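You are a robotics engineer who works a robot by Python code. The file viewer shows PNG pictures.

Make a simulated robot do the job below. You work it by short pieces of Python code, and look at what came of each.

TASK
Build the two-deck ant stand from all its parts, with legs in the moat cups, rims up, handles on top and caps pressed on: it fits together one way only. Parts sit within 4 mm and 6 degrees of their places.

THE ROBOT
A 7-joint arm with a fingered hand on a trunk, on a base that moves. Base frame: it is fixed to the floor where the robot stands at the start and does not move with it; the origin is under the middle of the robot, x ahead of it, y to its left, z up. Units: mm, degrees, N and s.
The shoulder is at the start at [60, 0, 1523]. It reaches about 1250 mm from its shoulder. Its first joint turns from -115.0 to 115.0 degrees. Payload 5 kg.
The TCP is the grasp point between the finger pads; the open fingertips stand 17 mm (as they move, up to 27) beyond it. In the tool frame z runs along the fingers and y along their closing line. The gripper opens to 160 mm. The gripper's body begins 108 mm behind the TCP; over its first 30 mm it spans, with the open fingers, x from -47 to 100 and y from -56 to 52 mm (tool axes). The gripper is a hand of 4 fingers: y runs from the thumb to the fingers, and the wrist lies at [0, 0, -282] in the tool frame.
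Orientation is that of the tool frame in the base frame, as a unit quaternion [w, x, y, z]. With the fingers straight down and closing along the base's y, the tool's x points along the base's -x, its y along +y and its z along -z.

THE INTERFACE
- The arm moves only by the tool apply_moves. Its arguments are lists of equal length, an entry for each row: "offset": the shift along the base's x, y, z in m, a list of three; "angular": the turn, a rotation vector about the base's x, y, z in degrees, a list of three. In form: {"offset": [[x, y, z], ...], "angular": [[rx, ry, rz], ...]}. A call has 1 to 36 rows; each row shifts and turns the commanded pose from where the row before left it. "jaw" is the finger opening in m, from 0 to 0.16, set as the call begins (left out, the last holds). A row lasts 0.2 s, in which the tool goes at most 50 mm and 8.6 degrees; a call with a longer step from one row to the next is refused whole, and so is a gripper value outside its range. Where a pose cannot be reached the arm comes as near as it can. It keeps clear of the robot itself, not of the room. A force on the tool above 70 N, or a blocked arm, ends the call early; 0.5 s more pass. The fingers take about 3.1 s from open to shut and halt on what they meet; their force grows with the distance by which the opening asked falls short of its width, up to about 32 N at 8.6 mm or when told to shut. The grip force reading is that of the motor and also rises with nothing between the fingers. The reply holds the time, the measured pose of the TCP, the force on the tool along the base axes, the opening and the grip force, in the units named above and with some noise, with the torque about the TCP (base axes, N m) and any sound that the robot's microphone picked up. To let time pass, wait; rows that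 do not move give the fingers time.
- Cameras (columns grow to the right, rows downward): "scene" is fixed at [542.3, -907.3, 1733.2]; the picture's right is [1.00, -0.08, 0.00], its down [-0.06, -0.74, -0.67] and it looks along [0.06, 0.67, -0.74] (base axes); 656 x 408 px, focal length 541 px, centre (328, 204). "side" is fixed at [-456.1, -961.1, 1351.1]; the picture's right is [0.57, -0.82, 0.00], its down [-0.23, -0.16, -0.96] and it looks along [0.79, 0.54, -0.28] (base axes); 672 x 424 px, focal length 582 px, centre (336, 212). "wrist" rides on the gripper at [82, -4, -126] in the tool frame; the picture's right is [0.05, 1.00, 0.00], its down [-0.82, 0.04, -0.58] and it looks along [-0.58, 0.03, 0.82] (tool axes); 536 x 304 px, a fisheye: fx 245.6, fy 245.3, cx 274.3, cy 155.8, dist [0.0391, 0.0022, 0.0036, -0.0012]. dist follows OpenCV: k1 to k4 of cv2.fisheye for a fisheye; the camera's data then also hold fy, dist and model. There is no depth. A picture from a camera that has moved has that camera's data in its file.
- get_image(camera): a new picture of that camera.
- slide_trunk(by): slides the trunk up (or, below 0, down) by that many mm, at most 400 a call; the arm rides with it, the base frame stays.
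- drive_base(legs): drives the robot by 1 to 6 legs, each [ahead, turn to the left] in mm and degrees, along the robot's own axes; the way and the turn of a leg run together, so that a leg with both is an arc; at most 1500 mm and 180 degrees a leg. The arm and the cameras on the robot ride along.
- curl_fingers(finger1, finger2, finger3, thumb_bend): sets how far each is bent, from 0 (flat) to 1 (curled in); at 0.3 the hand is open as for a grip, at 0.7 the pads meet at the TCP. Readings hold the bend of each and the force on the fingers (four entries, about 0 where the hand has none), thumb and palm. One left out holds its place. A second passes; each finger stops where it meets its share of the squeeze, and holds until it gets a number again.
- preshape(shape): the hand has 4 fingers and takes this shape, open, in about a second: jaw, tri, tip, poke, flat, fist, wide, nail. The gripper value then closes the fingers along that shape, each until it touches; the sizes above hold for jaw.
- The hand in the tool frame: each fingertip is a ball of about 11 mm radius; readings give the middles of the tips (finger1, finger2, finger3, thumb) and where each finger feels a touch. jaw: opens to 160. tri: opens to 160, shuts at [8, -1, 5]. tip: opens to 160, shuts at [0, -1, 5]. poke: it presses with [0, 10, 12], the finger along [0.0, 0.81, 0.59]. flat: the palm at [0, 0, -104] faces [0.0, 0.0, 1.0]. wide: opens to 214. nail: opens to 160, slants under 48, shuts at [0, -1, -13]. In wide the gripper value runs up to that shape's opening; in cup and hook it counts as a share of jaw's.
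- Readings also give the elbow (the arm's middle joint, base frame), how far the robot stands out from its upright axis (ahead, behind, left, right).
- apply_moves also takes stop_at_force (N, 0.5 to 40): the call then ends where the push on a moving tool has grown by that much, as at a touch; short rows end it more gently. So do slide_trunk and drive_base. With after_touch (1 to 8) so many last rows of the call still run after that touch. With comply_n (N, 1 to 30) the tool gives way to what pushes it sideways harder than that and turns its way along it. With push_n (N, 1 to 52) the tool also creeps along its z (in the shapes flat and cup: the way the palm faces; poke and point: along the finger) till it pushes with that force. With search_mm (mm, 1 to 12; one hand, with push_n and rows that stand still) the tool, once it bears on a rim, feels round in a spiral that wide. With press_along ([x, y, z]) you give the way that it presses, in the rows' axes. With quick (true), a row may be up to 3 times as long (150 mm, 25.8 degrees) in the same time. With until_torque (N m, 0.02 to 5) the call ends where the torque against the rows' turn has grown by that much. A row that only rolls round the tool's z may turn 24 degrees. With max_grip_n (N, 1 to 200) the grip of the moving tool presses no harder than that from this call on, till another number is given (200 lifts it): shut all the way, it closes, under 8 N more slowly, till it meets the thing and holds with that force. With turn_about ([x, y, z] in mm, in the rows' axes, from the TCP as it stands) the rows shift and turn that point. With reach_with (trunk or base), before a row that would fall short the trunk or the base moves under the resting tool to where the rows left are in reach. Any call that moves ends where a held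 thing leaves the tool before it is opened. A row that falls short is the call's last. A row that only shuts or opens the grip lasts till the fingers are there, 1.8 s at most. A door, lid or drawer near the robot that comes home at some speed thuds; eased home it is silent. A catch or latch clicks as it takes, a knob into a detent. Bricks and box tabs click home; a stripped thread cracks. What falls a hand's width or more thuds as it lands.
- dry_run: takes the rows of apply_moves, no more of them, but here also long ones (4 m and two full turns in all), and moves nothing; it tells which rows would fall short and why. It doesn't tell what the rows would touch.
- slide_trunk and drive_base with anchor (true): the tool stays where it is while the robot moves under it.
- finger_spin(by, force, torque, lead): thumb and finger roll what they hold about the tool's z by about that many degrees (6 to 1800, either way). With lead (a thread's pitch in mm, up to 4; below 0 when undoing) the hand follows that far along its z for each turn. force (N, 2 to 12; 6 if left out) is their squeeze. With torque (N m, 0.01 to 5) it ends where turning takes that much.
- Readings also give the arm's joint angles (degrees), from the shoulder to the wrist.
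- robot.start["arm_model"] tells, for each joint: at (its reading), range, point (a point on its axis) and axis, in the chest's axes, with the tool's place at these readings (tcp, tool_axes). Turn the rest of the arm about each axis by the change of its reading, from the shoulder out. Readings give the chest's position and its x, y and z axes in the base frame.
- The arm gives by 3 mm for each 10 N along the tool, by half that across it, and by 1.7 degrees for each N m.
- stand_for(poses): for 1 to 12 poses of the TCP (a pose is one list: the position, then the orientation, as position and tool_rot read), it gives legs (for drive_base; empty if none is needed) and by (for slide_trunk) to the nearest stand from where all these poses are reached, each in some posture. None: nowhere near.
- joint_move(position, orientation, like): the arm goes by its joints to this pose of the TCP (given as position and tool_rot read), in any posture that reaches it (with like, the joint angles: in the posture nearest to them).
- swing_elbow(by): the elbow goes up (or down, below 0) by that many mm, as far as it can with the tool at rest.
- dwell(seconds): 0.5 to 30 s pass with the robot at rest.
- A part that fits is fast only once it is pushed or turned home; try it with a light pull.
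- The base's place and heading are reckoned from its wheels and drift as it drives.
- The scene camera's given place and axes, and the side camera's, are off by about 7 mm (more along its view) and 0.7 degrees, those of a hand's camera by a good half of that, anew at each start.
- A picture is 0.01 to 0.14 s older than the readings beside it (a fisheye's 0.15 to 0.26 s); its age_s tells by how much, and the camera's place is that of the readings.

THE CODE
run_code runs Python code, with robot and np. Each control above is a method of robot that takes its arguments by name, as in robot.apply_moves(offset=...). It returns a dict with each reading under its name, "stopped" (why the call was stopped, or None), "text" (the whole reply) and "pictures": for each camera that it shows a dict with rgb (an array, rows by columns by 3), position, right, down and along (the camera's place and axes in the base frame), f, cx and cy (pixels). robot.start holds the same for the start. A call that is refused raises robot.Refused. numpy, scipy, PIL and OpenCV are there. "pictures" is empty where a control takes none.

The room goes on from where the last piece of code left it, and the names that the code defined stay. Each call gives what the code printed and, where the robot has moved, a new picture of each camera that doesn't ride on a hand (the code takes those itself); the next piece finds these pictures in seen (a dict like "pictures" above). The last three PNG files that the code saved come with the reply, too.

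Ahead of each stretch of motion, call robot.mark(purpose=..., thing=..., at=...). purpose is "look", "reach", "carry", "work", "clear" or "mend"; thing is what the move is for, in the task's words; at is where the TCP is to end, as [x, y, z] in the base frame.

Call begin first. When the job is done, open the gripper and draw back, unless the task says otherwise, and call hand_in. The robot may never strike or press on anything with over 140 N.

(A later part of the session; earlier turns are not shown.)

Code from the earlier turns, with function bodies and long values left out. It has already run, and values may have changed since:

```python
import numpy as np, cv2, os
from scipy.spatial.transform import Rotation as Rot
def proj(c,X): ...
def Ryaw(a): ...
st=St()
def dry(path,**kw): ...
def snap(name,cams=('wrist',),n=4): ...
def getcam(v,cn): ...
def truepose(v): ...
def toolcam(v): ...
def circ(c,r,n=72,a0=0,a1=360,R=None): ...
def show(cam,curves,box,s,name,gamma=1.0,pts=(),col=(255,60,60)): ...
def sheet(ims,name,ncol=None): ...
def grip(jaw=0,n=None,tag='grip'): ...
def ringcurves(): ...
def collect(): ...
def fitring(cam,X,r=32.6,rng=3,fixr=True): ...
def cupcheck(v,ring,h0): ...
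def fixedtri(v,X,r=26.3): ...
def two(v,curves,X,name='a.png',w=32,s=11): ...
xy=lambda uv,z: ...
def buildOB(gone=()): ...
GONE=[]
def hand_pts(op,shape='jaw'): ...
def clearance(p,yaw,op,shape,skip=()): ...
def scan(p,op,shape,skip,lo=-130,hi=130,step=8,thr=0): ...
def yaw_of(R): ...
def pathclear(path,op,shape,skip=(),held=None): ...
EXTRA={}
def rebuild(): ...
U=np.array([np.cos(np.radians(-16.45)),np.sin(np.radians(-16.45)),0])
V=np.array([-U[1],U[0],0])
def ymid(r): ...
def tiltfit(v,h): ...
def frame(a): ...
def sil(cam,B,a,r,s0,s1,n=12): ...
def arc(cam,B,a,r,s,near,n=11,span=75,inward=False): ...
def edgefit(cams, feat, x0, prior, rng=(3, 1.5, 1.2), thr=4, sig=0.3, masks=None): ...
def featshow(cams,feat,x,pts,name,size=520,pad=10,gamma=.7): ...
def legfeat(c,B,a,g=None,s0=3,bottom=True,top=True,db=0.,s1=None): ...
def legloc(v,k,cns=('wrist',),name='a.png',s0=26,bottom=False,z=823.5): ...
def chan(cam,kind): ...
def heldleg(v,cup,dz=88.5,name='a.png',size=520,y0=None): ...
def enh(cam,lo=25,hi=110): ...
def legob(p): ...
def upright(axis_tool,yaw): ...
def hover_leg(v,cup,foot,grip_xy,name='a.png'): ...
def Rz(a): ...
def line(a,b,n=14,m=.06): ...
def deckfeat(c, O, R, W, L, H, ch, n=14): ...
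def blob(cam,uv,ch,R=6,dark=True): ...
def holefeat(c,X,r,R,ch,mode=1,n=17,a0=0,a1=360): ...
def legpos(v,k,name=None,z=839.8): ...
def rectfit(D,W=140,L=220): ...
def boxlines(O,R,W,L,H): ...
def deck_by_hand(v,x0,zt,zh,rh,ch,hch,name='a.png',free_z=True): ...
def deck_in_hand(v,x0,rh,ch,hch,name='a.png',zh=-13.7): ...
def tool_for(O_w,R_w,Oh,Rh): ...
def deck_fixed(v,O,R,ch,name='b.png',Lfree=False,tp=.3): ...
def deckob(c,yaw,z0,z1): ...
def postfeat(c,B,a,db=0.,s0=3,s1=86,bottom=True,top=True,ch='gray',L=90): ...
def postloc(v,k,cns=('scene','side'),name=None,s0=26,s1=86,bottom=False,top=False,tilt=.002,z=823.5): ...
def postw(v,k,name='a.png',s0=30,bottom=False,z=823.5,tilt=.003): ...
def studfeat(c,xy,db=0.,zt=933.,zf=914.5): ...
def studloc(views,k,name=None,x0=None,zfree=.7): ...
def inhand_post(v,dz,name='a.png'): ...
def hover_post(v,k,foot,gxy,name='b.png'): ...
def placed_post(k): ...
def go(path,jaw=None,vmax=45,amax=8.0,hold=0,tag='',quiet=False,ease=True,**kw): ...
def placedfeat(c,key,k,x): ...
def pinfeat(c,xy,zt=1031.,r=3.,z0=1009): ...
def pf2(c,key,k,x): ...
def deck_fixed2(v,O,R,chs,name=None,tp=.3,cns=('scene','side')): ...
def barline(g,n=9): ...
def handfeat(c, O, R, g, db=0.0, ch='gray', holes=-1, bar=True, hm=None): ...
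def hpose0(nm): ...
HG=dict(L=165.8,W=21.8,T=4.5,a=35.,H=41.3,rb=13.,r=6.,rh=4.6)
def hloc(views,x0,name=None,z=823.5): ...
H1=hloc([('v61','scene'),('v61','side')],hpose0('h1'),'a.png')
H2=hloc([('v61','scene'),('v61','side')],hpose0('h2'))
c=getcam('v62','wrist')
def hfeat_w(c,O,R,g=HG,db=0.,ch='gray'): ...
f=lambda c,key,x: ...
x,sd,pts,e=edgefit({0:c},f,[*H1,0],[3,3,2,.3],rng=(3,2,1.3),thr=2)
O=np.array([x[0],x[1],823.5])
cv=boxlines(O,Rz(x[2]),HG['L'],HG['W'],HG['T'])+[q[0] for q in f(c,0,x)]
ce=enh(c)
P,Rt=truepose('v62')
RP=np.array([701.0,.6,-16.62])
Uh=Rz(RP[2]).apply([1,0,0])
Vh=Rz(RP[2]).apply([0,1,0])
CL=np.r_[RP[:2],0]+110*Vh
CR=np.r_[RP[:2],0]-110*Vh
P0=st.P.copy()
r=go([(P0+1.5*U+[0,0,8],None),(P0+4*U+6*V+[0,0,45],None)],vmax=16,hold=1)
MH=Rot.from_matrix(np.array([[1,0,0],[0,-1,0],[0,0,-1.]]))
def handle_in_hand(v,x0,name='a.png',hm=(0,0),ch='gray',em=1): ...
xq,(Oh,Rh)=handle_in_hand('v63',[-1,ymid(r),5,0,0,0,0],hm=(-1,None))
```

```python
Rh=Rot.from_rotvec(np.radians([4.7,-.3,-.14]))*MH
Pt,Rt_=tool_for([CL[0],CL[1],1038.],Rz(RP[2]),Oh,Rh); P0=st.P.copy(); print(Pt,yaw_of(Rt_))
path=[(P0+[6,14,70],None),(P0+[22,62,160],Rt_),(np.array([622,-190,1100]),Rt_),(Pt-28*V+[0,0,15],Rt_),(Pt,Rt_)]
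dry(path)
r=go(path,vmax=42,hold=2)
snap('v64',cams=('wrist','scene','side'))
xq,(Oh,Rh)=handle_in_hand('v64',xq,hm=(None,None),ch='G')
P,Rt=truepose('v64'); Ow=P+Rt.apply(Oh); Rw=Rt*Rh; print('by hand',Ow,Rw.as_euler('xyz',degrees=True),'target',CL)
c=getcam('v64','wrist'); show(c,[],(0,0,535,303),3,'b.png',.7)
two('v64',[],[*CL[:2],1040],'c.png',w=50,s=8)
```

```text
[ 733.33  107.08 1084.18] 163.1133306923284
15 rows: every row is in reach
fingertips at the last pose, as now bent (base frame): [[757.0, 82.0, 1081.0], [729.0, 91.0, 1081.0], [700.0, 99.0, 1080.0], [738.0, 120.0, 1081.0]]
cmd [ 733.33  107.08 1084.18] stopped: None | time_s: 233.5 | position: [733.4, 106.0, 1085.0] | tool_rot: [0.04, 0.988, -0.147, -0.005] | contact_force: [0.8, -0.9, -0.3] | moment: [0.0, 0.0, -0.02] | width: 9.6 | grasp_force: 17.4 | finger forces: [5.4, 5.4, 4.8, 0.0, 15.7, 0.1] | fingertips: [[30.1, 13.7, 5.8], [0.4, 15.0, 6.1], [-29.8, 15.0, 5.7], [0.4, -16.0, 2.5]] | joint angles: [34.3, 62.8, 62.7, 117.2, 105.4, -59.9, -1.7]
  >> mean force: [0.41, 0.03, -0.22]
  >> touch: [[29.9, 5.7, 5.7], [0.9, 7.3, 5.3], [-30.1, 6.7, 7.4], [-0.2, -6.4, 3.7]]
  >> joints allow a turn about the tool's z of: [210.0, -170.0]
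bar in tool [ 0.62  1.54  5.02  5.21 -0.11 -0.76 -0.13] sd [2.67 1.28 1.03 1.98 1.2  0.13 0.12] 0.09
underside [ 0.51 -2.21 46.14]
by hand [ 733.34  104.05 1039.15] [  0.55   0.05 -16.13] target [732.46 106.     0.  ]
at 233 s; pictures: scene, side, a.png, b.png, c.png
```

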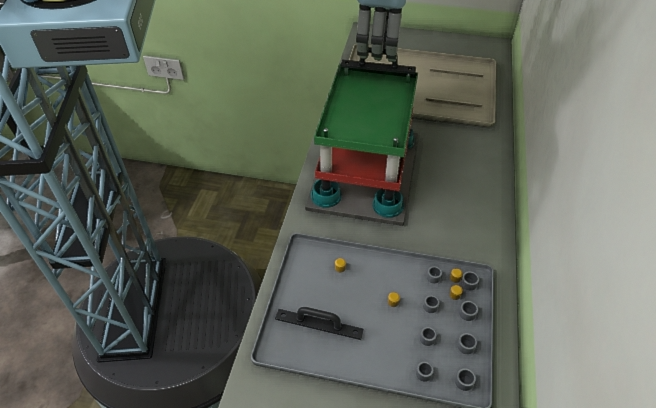

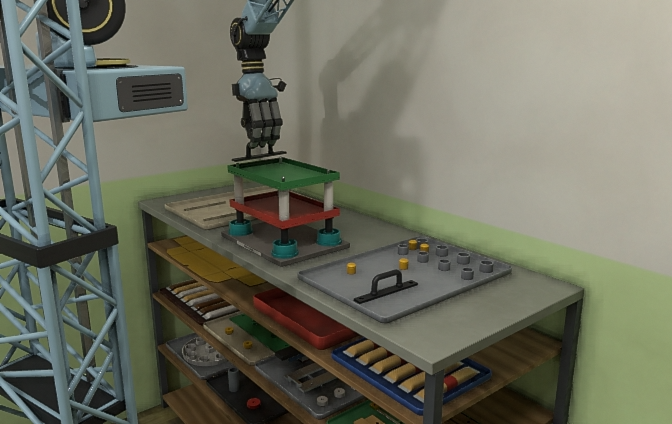

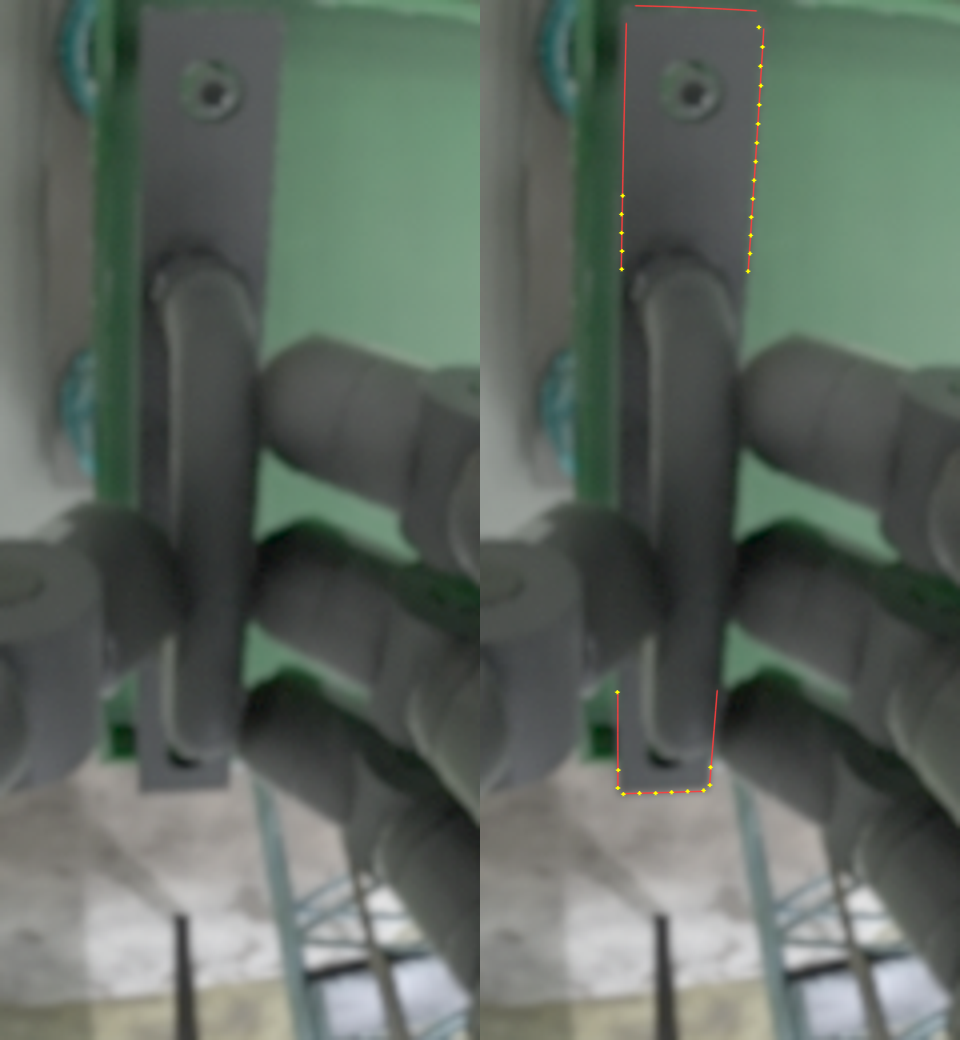

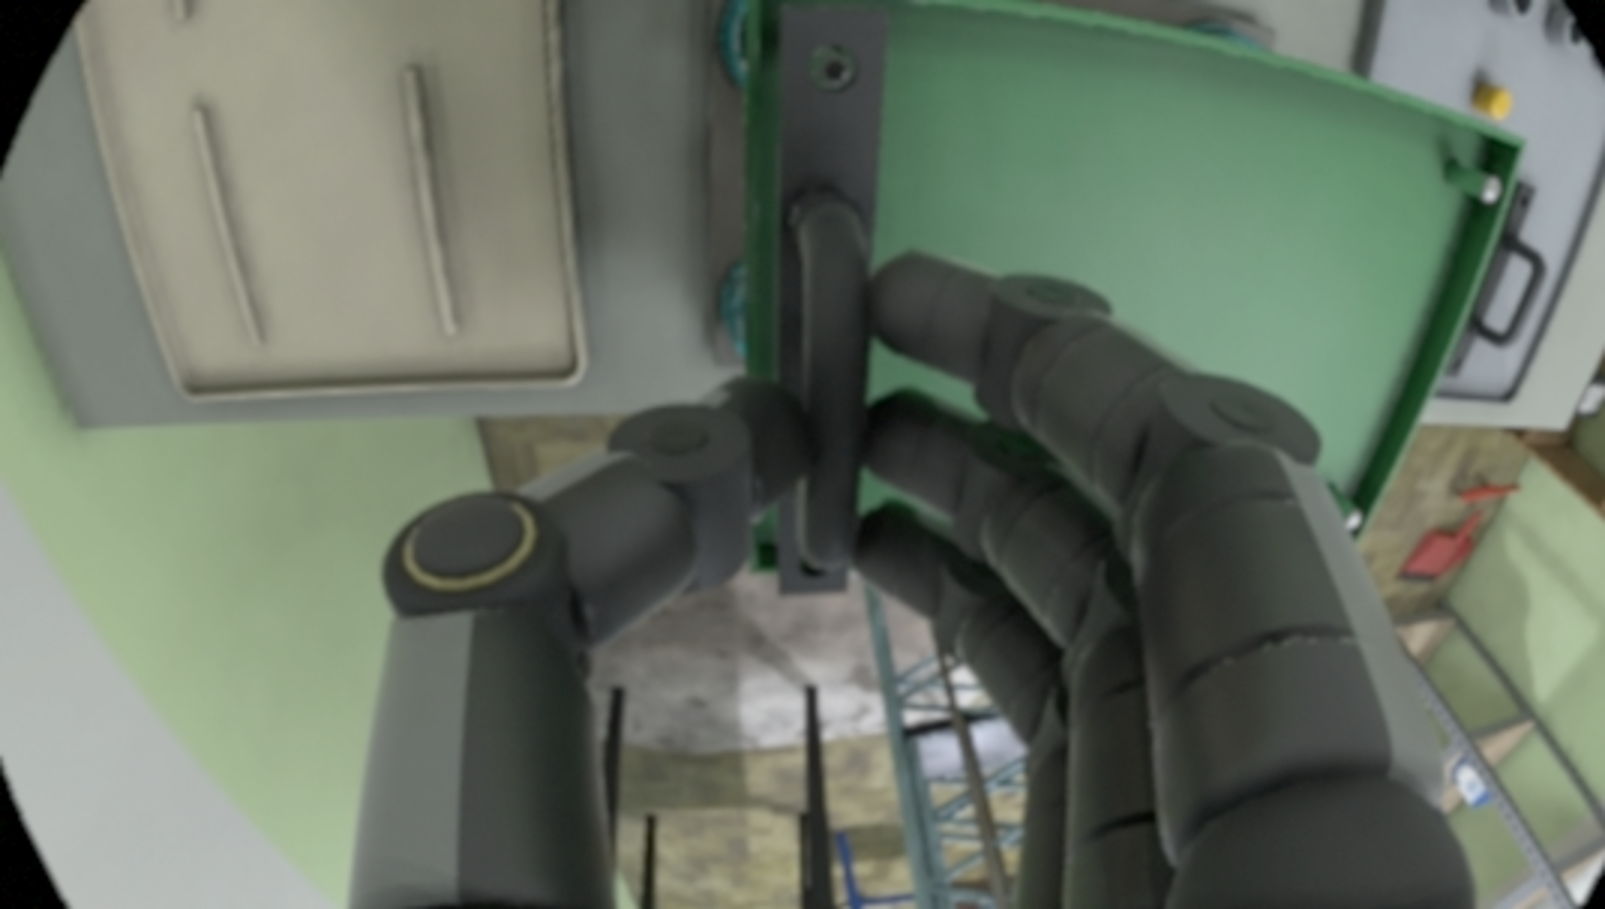

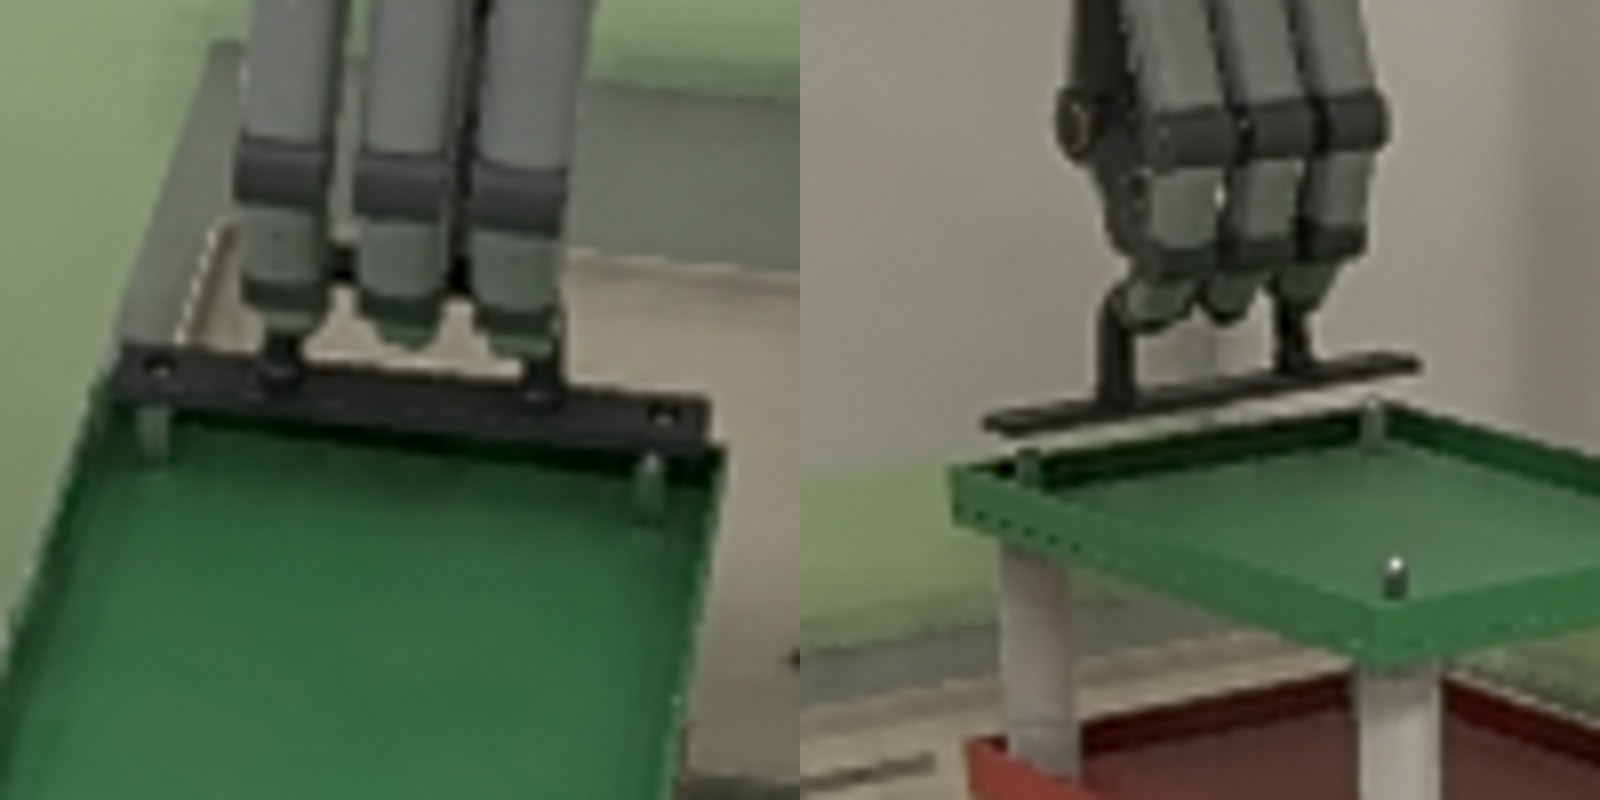

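```python
def handle_vs_deck(v,xq,e_,name='a.png'):
    c=getcam(v,'wrist'); P,Rt=truepose(v)
    # plate (world), top face
    R_=Rot.from_rotvec(np.radians(xq[3:6]))*MH; O0=P+Rt.apply(np.array(xq[:3])-R_.apply([0,0,HG['H']])); R0_=Rt*R_
    def f(c,k,x):
        O=O0+[x[0],x[1],0]; R=Rz(x[2])*R0_; T=HG['T']; F=[]
        def ed(a,b,o,n,ch,m,bias): 
            o=np.array(o,float); F.append((O+R.apply(line([*a,T],[*b,T],n)+o*bias),np.tile(R.apply(o),(n,1)),ch,m))
        L,W=HG['L'],HG['W']
        ed((36,W/2),(L/2,W/2),(0,1,0),14,'green',1,x[3]); ed((36,-W/2),(L/2,-W/2),(0,-1,0),14,'green',1,x[3]); ed((L/2,-W/2),(L/2,W/2),(1,0,0),8,'green',1,x[3])
        ed((-L/2,-W/2),(-L/2,W/2),(-1,0,0),6,'gray',1,0); ed((-L/2,W/2),(-L/2+9,W/2),(0,1,0),5,'gray',1,0); ed((-L/2,-W/2),(-L/2+9,-W/2),(0,-1,0),5,'gray',1,0)
        return F
    x,sd,pts,e=edgefit({0:c},f,[0,0,0,0],[2,2,1,.6],rng=(3,2,1.3),thr=2.5); O=O0+[x[0],x[1],0]; R=Rz(x[2])*R0_
    print('plate',O,R.as_euler('xyz',degrees=True),'bias',x[3],'sd',sd,round(e,2))
    def g(c,k,y):
        D=np.array([y[0],y[1],1023.4+y[3]]); Rd=Rz(y[2]); W,L=180+2*y[4],260+2*y[4]; F=[]
        segs=[((W/2,-L/2),(W/2,L/2),(1,0,0),40),((-W/2,-L/2),(W/2,-L/2),(0,-1,0),30),((-W/2,L/2),(W/2,L/2),(0,1,0),30),((-W/2,-L/2),(-W/2,L/2),(-1,0,0),60)]
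        for a,b,o,n in segs: F.append((D+Rd.apply(line([*a,0],[*b,0],n,.02)),np.tile(Rd.apply(o),(n,1)),'green',-1))
        return F
    y,sd,pd,e=edgefit({0:c},g,[*RP,0,.5],[3,3,1,.5,.4],rng=(3,2,1.3),thr=4); print('deck',y,'sd',sd,round(e,2))
    D=np.array([y[0],y[1],0]); Rd=Rz(y[2]); cv=[]
    for s in(1,-1):
        pin=D+Rd.apply([s*70,e_*110,0]); hole=O+R.apply([s*70,0,0]); print('pin-hole',s,(pin-hole)[:2],' in U,V',Rd.inv().apply(pin-hole)[:2])
        cv+=[circ([pin[0],pin[1],1030],3.5),circ(O+R.apply([s*70,0,HG['T']]),HG['rh'],R=R)]
    show(c,[q[0] for q in f(c,0,x)+g(c,0,y)],(0,0,535,303),3.4,name,.7,np.concatenate([pts[0],pd[0]]))
    m=proj(c,O+R.apply([70,0,HG['T']]))[0]; box=(m[0]-13,m[1]-13,m[0]+13,m[1]+13)
    sheet([show(enh(c,20,130),[],box,22,None),show(enh(c,20,130),cv[:2],box,22,None)],'b.png')
    return O,R,y
O,R,y=handle_vs_deck('v64',np.r_[-.34,1.1,4.98,5.,-.4,-.4,0],1)
cams={k:getcam(*k) for k in[('v64','scene'),('v64','side')]}
f=lambda c,key,x:[(X,Oo,'G' ,1) for X,Oo,_,_ in handfeat(c,np.array(x[:3]),Rz(x[3])*R,HG,x[4],holes=None,bar=key[1]=='side')]
x,sd,pts,e=edgefit(cams,f,[*O,0,0],[3,3,2,1,.3],rng=(2.5,1.5,1.2),thr=4); print('fixed',x,'yaw',R.as_euler('xyz',degrees=True)[2]+x[3],sd,e); featshow(cams,f,x,pts,'c.png',size=700)
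```

```text
plate [ 733.02  104.19 1039.15] [  0.34   0.32 -16.11] bias 0.08483652717835417 sd [0.23 0.13 0.09 0.11] 0.19
deck [699.74  -1.48 -16.68   1.17   0.48] sd [0.63 0.42 0.1  0.81 0.53] 0.2
pin-hole 1 [-1.9  -0.96]  in U,V [-1.55 -1.46]
pin-hole -1 [-1.52  0.37]  in U,V [-1.56 -0.08]
fixed [ 733.8   105.32 1039.03    1.43    0.04] yaw -14.684361801654365 [0.55 0.85 0.38 0.67 0.23] 0.23118518330728638
at 233 s; pictures: a.png, b.png, c.png
```

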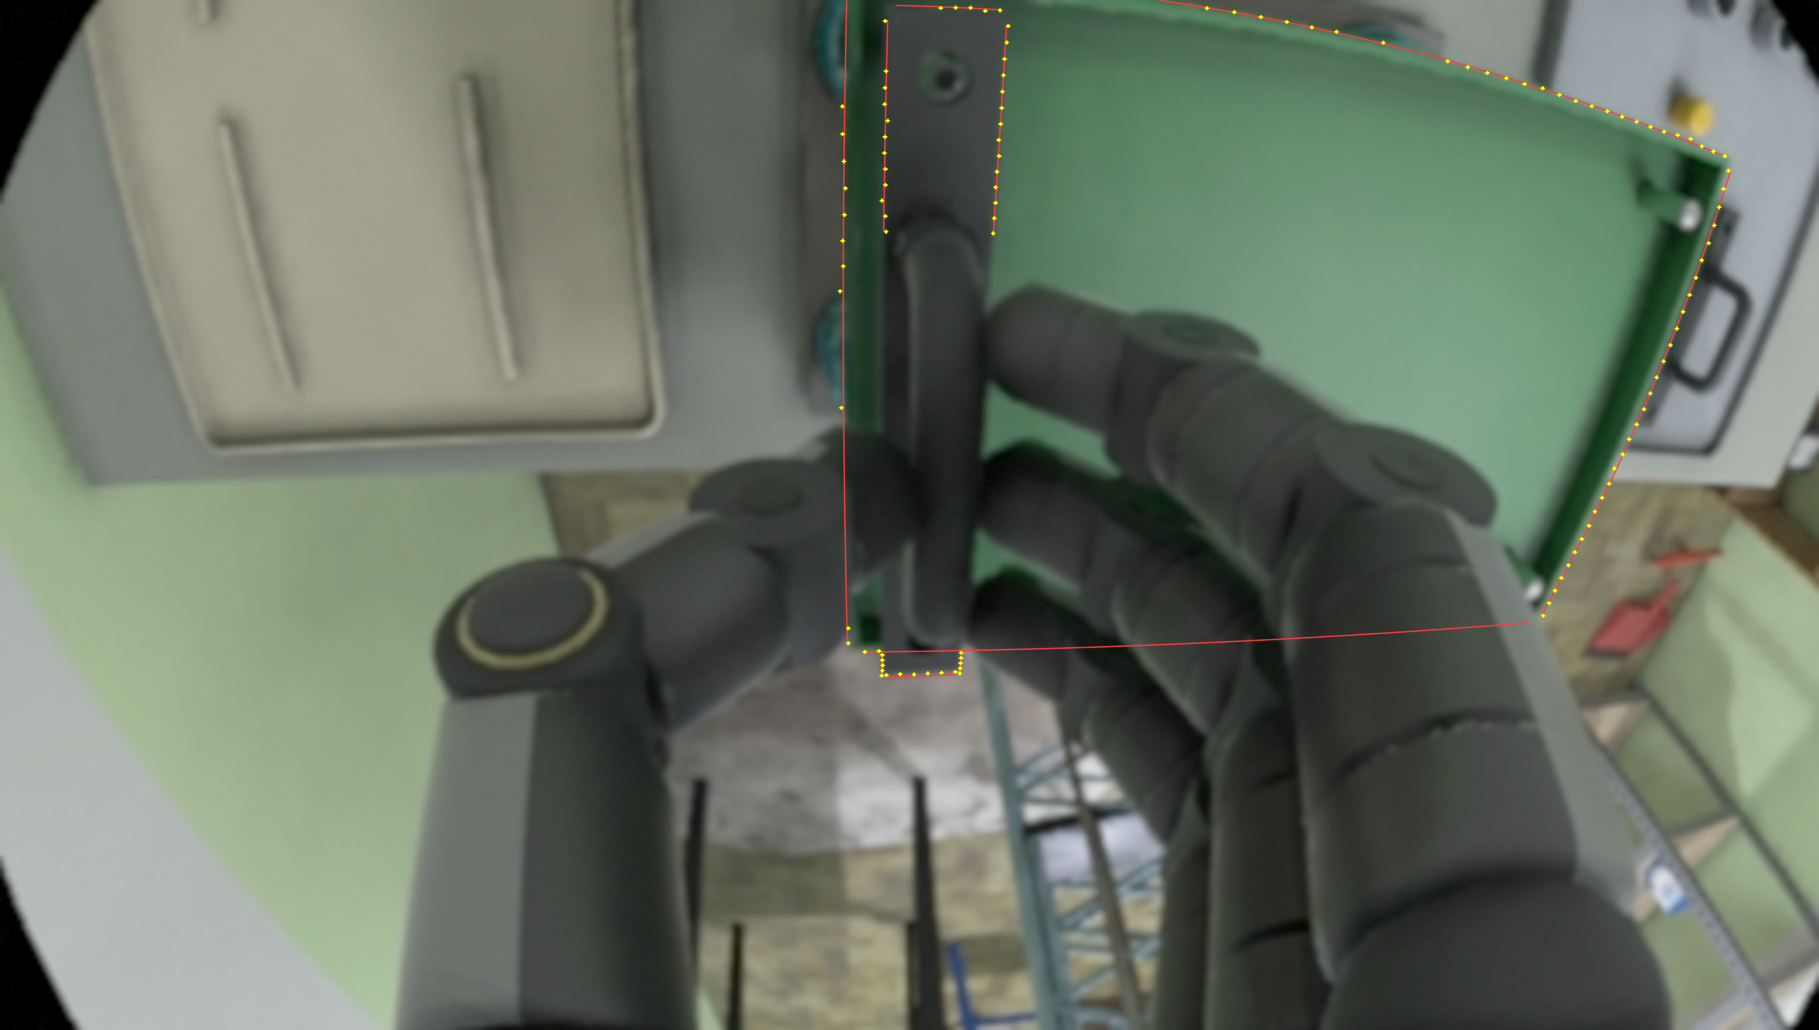

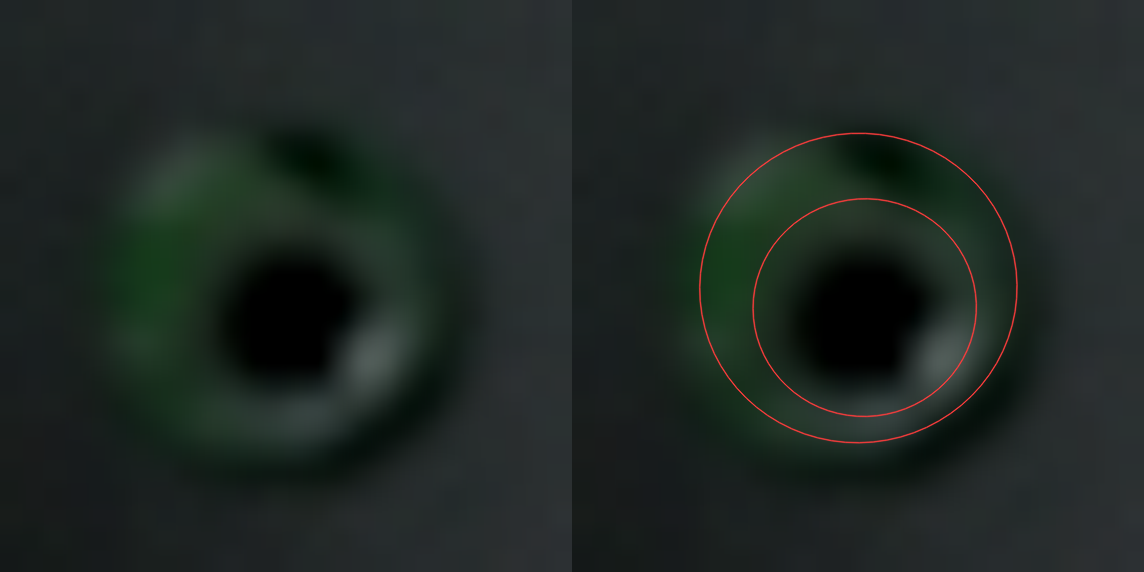

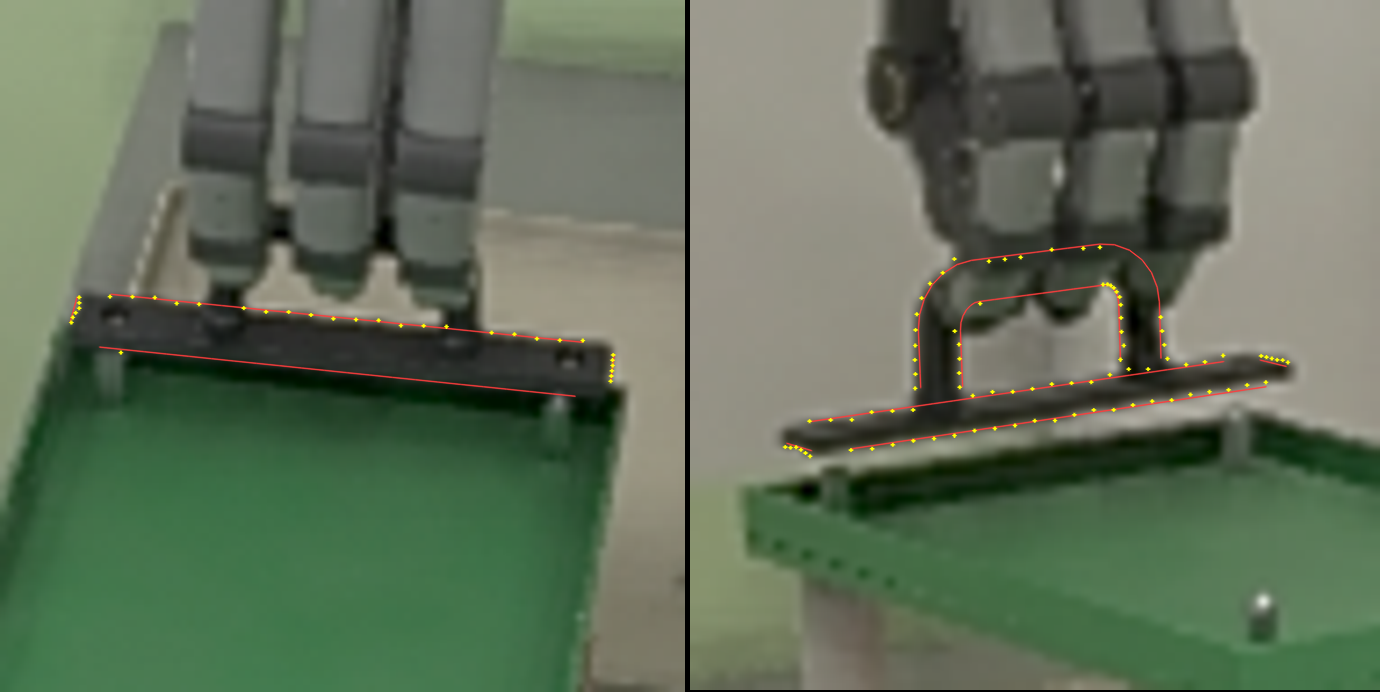

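```python
P0=st.P.copy(); d=-1.4*U-.5*V; R1=Rz(-.6)*st.R
r=go([(P0+d+[0,0,-4],R1),(P0+d+[0,0,-32.5],R1)],vmax=3,ease=False,stop_at_force=3)
print('underside z',r['position'][2]-46.1)
snap('v65',cams=('wrist','scene','side'))
c=getcam('v65','wrist'); show(c,[],(120,0,420,260),4,'a.png',.7)
two('v65',[],[*CL[:2],1030],'b.png',w=50,s=8)
```

```text
cmd [ 731.85  107.   1057.6 ] stopped: stopped in row 11: the force on the tool changed by as much as was asked; the commanded pose now lies on the row's line, as far along as the tool got | time_s: 236.3 | position: [732.2, 105.1, 1057.6] | tool_rot: [0.04, 0.988, -0.151, -0.005] | contact_force: [-0.3, -0.9, 2.6] | moment: [0.0, 0.02, -0.02] | width: 10.4 | grasp_force: 17.7 | finger forces: [5.2, 6.4, 5.8, 0.1, 17.2, 0.0] | fingertips: [[29.8, 14.8, 5.7], [0.4, 15.0, 6.1], [-29.8, 15.0, 5.7], [0.4, -16.0, 2.5]] | joint angles: [33.2, 64.5, 60.3, 117.0, 102.9, -58.2, 0.0]
  >> touch: [[30.1, 6.1, 5.4], [-0.4, 6.8, 4.8], [-30.2, 7.3, 6.1], [0.0, -6.8, 4.4]]
  >> joints allow a turn about the tool's z of: [210.0, -170.0]
  >> stopped in row 11: the force on the tool changed by as much as was asked; the commanded pose now lies on the row's line, as far along as the tool got
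underside z 1011.4999999999999
at 236 s; pictures: scene, side, a.png, b.png
```

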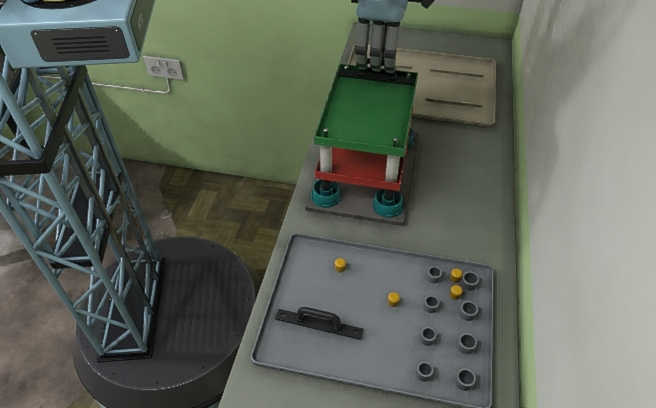

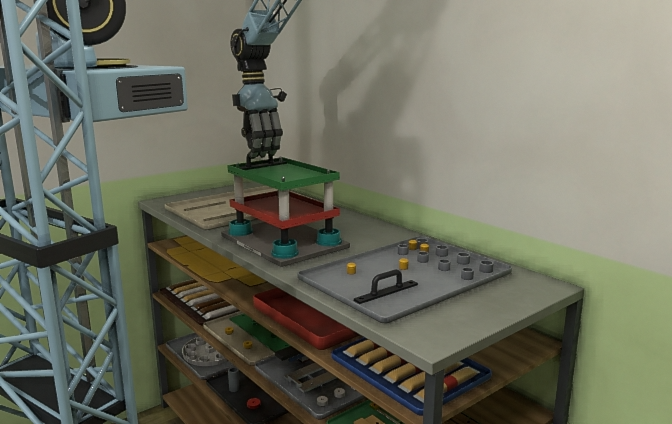

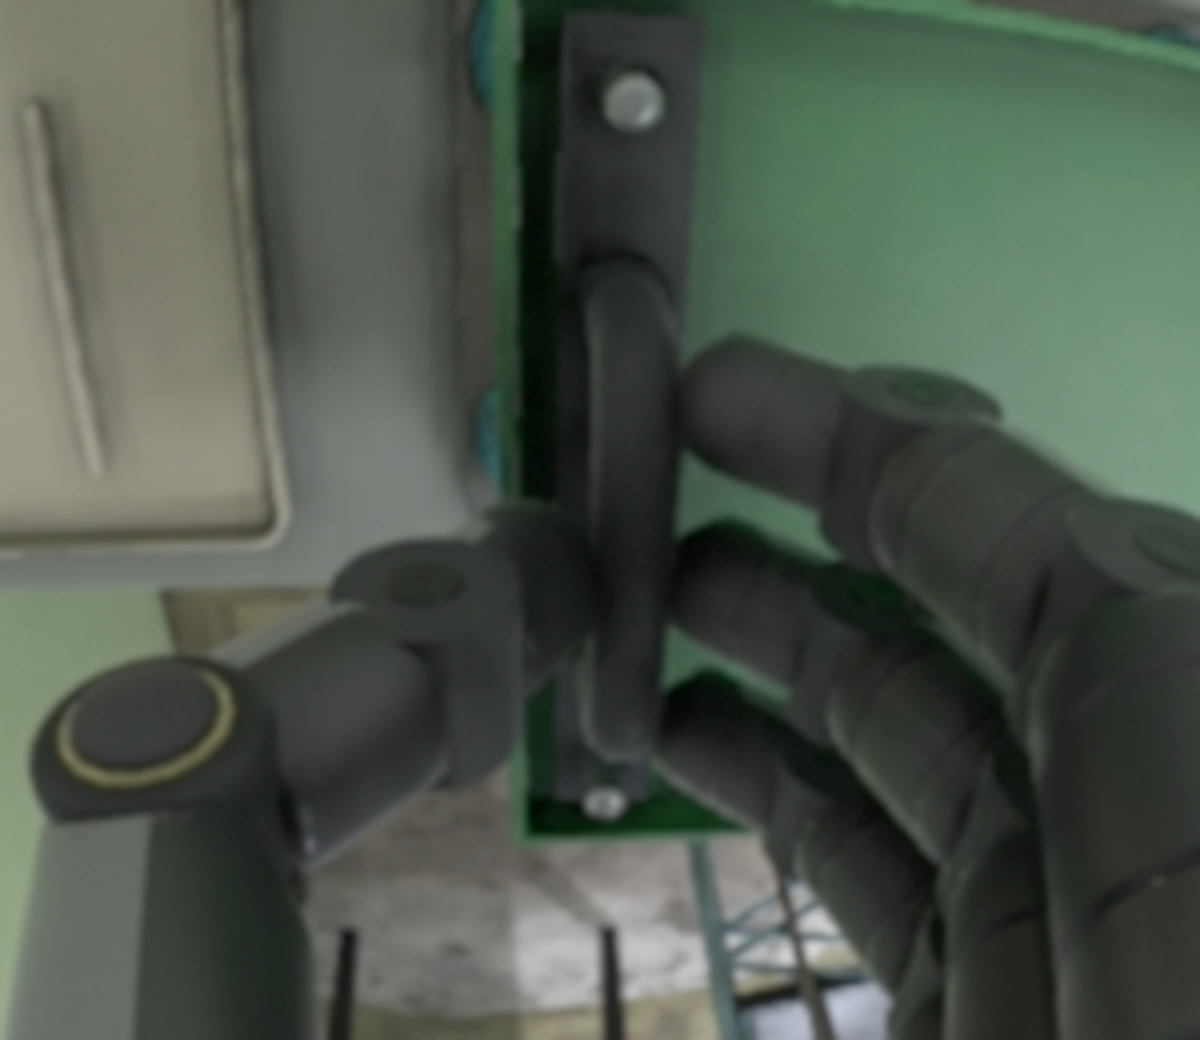

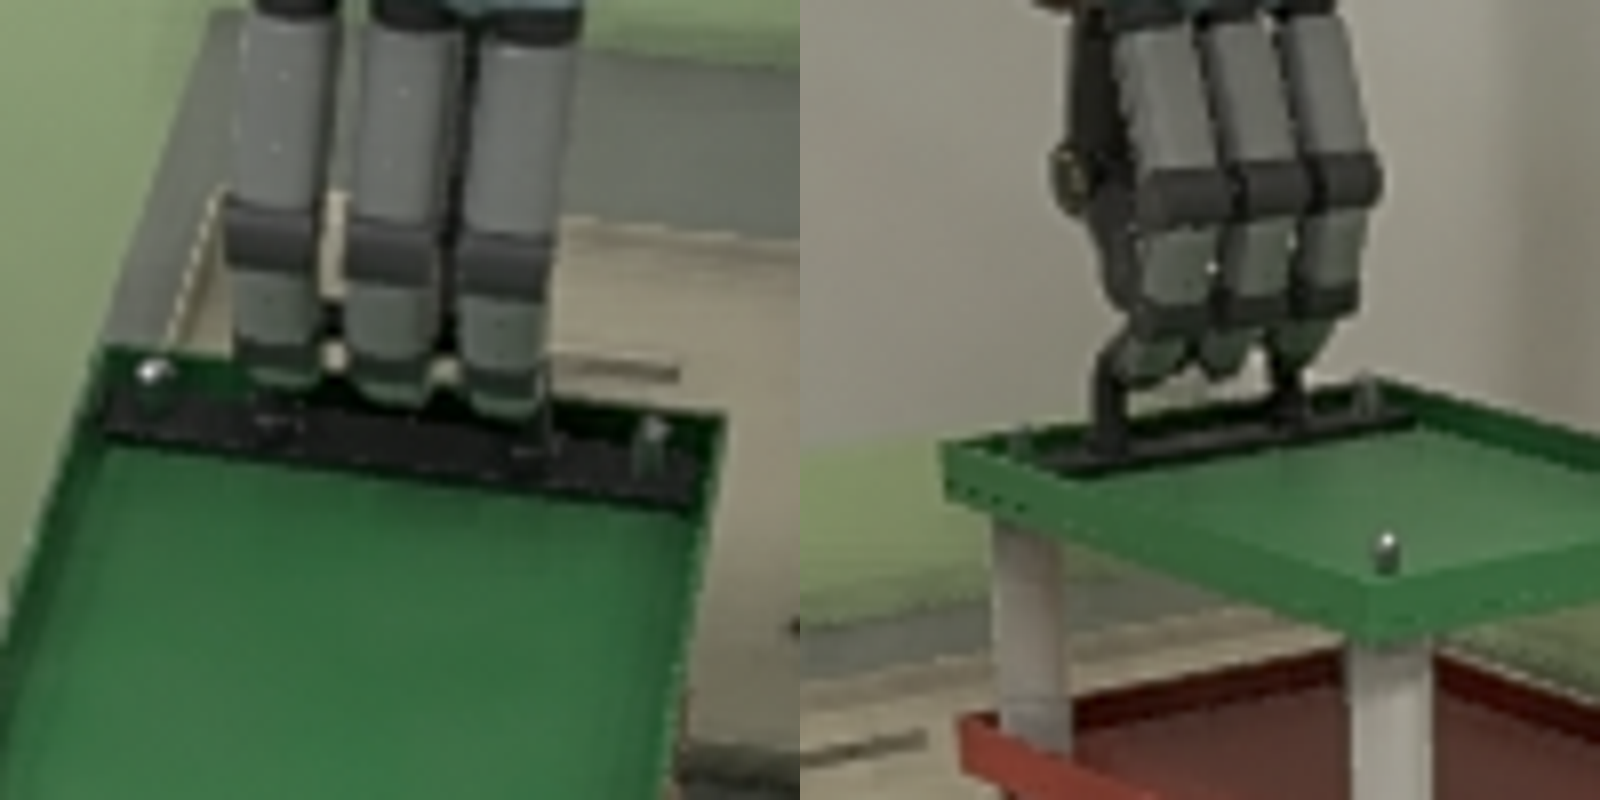

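```python
def placed_handle(nm,C): EXTRA[nm]=[(C[:2]+Uh[:2]*t,6,1010,1058.5) for t in np.linspace(-35,35,15)]; rebuild()
GONE.append('h1'); placed_handle('HL',CL)
P0=st.P.copy(); Rg=Ryaw(180+H2[2]); Pg=np.array([H2[0],H2[1],869.6])
path=[(P0+[0,0,26],None),(P0-14*V+[0,0,38],None),(np.array([625,-205,1078]),Rg),(Pg+[7,22,100],Rg),(Pg+[0,0,60],Rg),(Pg+[0,0,32],Rg)]
pc=pathclear(path,36,'jaw'); print(pc); assert pc[0]>6; dry(path)
robot.mark(purpose='clear',thing='handle',at=(P0+[0,0,30]).round(1).tolist())
r=grip(36)
robot.mark(purpose='reach',thing='handle',at=Pg.round(1).tolist())
r=go(path,vmax=45,hold=2)
snap('v66',cams=('wrist','scene','side'))
c=getcam('v66','wrist')
f=lambda c,key,x:hfeat_w(c,np.array([x[0],x[1],823.5]),Rz(x[2]),db=x[3])
x,sd,pts,e=edgefit({0:c},f,[*(H2[:2]-[1.5,2]),H2[2],0],[3,3,2,.3],rng=(3,2,1.3),thr=2); print(x,sd,e,H2)
O=np.array([x[0],x[1],823.5]); cv=boxlines(O,Rz(x[2]),HG['L'],HG['W'],HG['T'])+[q[0] for q in f(c,0,x)]
show(c,cv,(180,0,380,200),5,'a.png',.6,pts[0])
P,Rt=truepose('v66'); print('handle in tool',Rt.inv().apply(np.r_[x[:2],864.8]-P))
```

```text
(12.4, 'HL', array([ 732.,  107., 1070.]))
16 rows: every row is in reach
fingertips at the last pose, as now bent (base frame): [[587.0, -425.0, 895.0], [559.0, -415.0, 895.0], [531.0, -405.0, 895.0], [570.0, -385.0, 898.0]]
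stopped: None | time_s: 237.7 | position: [732.2, 105.2, 1057.2] | tool_rot: [0.04, 0.988, -0.151, -0.006] | contact_force: [0.4, 0.1, -0.8] | moment: [-0.01, 0.01, 0.0] | width: 36.3 | grasp_force: 0.0 | finger forces: [0.0, 0.1, 0.1, 0.1, 0.1, 0.1] | fingertips: [[30.1, 27.6, 6.0], [0.4, 28.3, 5.9], [-30.3, 27.9, 6.5], [0.5, -31.7, 3.6]] | joint angles: [33.2, 64.5, 60.3, 117.0, 102.8, -58.2, 0.1]
  >> mean force: [-0.05, -0.05, 0.95]
  >> joints allow a turn about the tool's z of: [210.0, -170.0]
cmd [ 564.46 -398.75  901.6 ] stopped: None | time_s: 241.5 | position: [564.4, -401.4, 900.0] | tool_rot: [0.0, 0.985, -0.17, -0.002] | contact_force: [-0.5, 0.0, 0.4] | moment: [0.01, 0.0, -0.04] | width: 37.1 | grasp_force: 0.0 | finger forces: [0.0, 0.0, 0.0, 0.0, 0.1, 0.1] | fingertips: [[30.1, 27.6, 6.0], [0.4, 28.3, 5.9], [-29.9, 29.7, 5.8], [0.5, -31.7, 3.6]] | joint angles: [83.6, 73.1, 44.5, 113.2, 89.9, -42.4, -47.9]
  >> mean force: [0.21, 0.18, -0.19]
  >> joints allow a turn about the tool's z of: [220.0, -120.0]
[ 562.3  -400.18  -19.46    0.08] [0.15 0.18 0.15 0.11] 0.18664001641869296 [ 564.46 -398.75  -19.55]
handle in tool [-2.41 -0.61 35.35]
at 241 s; pictures: scene, side, a.png
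```

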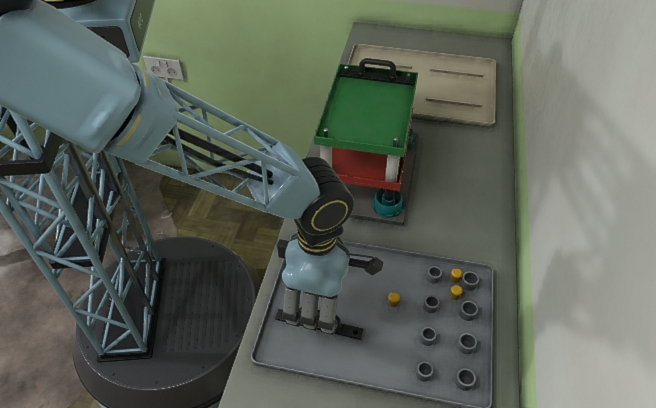

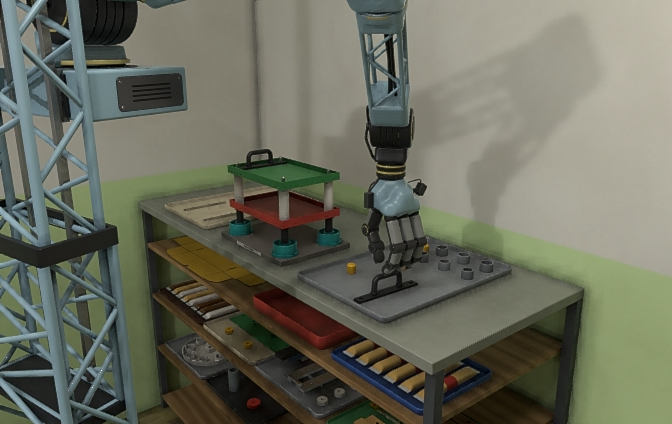

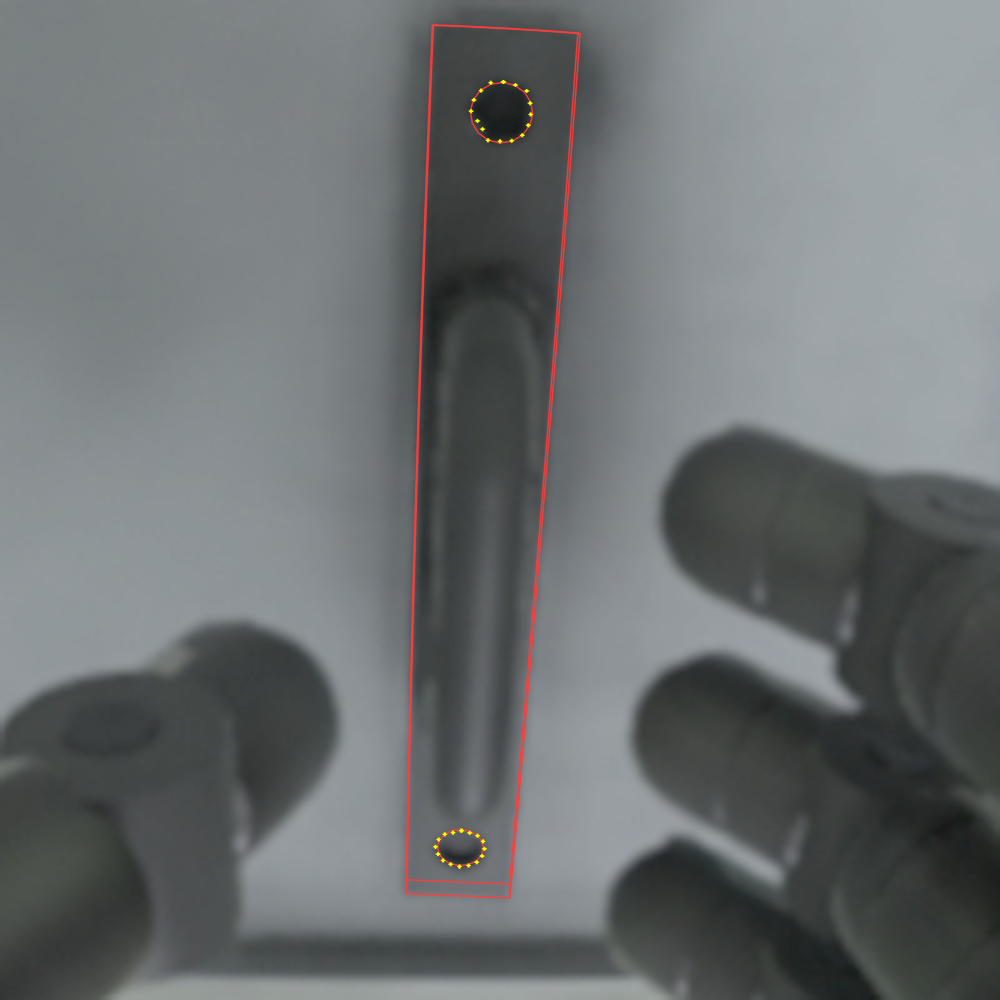

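```python
Rg2=Rg*Rot.from_rotvec(np.radians([-4.3,0,0]))
r=go([(st.P-1.6*U+.6*V+[0,0,-31.2],Rg2)],jaw=28,vmax=18,hold=1)
r=grip(0,18)
assert 7<r['width']<13 and min(r['finger forces'][:3])>1
Oh=np.array([-.6,-2.5,r['position'][2]-823.5]); Rh=Rot.from_rotvec(np.radians([4.8,-.2,-.4]))*MH
Pt,Rt_=tool_for([CR[0],CR[1],1038.],Rz(RP[2]),Oh,Rh); P0=st.P.copy(); print(Pt,yaw_of(Rt_),Oh)
robot.mark(purpose='carry',thing='handle',at=(Pt-[0,0,28]).round(1).tolist())
r=go([(P0+1.5*U+[0,0,8],None),(P0+4*U+6*V+[0,0,40],None)],vmax=16,ease=False)
snap('v67',cams=('wrist',))
xq,(Oh2,Rh2)=handle_in_hand('v67',[-.5,.9,5,4.7,0,0,0],hm=(-1,None))
```

```text
cmd [ 563.09 -397.72  870.4 ] stopped: None | time_s: 242.5 | position: [563.3, -400.4, 868.5] | tool_rot: [0.035, 0.985, -0.171, -0.006] | contact_force: [-1.1, -0.6, -0.3] | moment: [-0.01, -0.03, -0.02] | width: 29.6 | grasp_force: 0.0 | finger forces: [0.1, 0.0, 0.0, 0.1, 0.1, 0.0] | fingertips: [[29.5, 23.0, 5.8], [0.1, 25.1, 5.6], [-29.6, 26.1, 6.4], [0.3, -26.0, 4.5]] | joint angles: [80.5, 74.9, 41.6, 113.0, 82.0, -43.1, -39.7]
  >> joints allow a turn about the tool's z of: [220.0, -130.0]
stopped: None | time_s: 243.8 | position: [563.3, -400.4, 868.7] | tool_rot: [0.035, 0.985, -0.171, -0.006] | contact_force: [-0.7, -0.9, 0.0] | moment: [-0.01, 0.02, 0.0] | width: 9.1 | grasp_force: 18.0 | finger forces: [1.1, 1.4, 0.9, 0.0, 3.4, 0.0] | fingertips: [[29.6, 15.1, 6.3], [0.4, 14.4, 6.5], [-29.9, 15.0, 5.4], [-0.1, -17.5, 3.8]] | joint angles: [80.5, 74.9, 41.6, 113.1, 82.0, -43.1, -39.7]
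  >> mean force: [0.17, -0.25, 0.42]
  >> touch: [[29.9, 4.7, 6.1], [0.1, 4.6, 5.0], [-30.2, 4.7, 6.6], [0.3, -8.7, 3.6]]
  >> joints allow a turn about the tool's z of: [220.0, -130.0]
Traceback (most recent call last):
  File "code117", line 4, in <module>
    assert 7<r['width']<13 and min(r['finger forces'][:3])>1
           ^^^^^^^^^^^^^^^^^^^^^^^^^^^^^^^^^^^^^^^^^^^^^^^^^
AssertionError
at 244 s; pictures: scene, side
```

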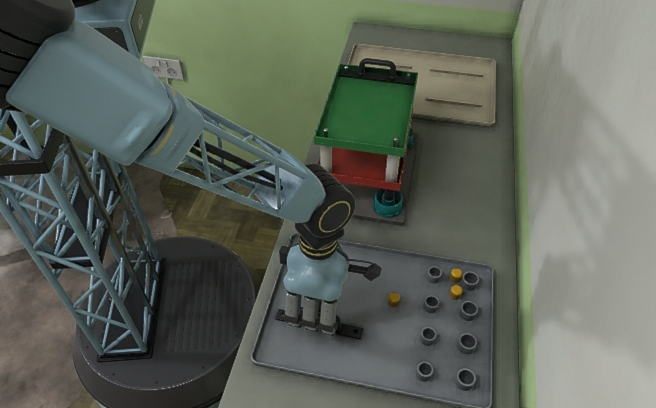

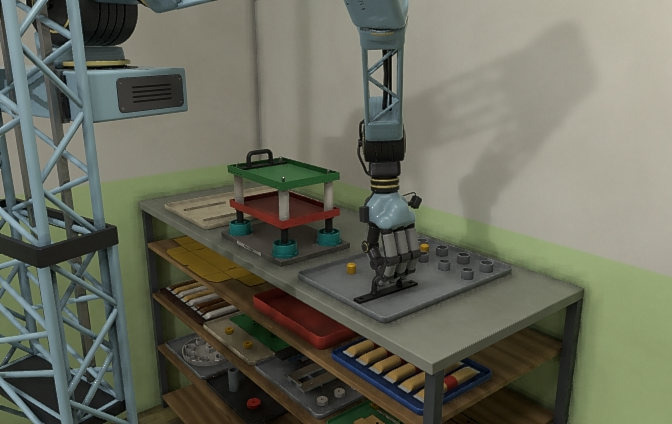

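```python
Oh=np.array([-.6,-2.5,r['position'][2]-823.5]); Rh=Rot.from_rotvec(np.radians([4.8,-.2,-.4]))*MH
Pt,Rt_=tool_for([CR[0],CR[1],1038.],Rz(RP[2]),Oh,Rh); P0=st.P.copy(); print(Pt,yaw_of(Rt_),Oh)
robot.mark(purpose='carry',thing='handle',at=(Pt-[0,0,28]).round(1).tolist())
r=go([(P0+[0,0,8],None),(P0+2*U+6*V+[0,0,45],None)],vmax=14,hold=1)
snap('v67',cams=('wrist',))
xq,(Oh2,Rh2)=handle_in_hand('v67',[-.5,.5,4.5,4.7,0,0,0],hm=(-1,None))
```

```text
[ 670.33 -103.7  1083.25] 162.8484076660922 [-0.6 -2.5 45.2]
cmd [ 566.71 -392.53  915.4 ] stopped: None | time_s: 245.4 | position: [567.8, -394.2, 914.6] | tool_rot: [0.035, 0.985, -0.171, -0.006] | contact_force: [-0.2, 0.4, 0.3] | moment: [-0.04, 0.03, 0.01] | width: 8.8 | grasp_force: 18.2 | finger forces: [5.7, 6.2, 5.1, 0.1, 17.0, 0.0] | fingertips: [[30.3, 14.8, 5.7], [-0.2, 14.1, 6.0], [-29.9, 15.0, 5.4], [0.1, -16.3, 3.5]] | joint angles: [81.3, 70.9, 44.1, 115.8, 85.9, -44.1, -40.9]
  >> touch: [[30.1, 6.4, 5.7], [0.0, 7.2, 4.8], [-29.8, 6.5, 5.8], [-0.3, -7.4, 3.7]]
  >> joints allow a turn about the tool's z of: [220.0, -130.0]
bar in tool [ 0.69 -0.1   4.05  6.37 -0.92 -1.17 -0.11] sd [0.34 1.3  0.91 2.01 0.57 0.11 0.09] 0.18
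underside [-0.02 -4.67 45.09]
at 245 s; pictures: scene, side, a.png
```

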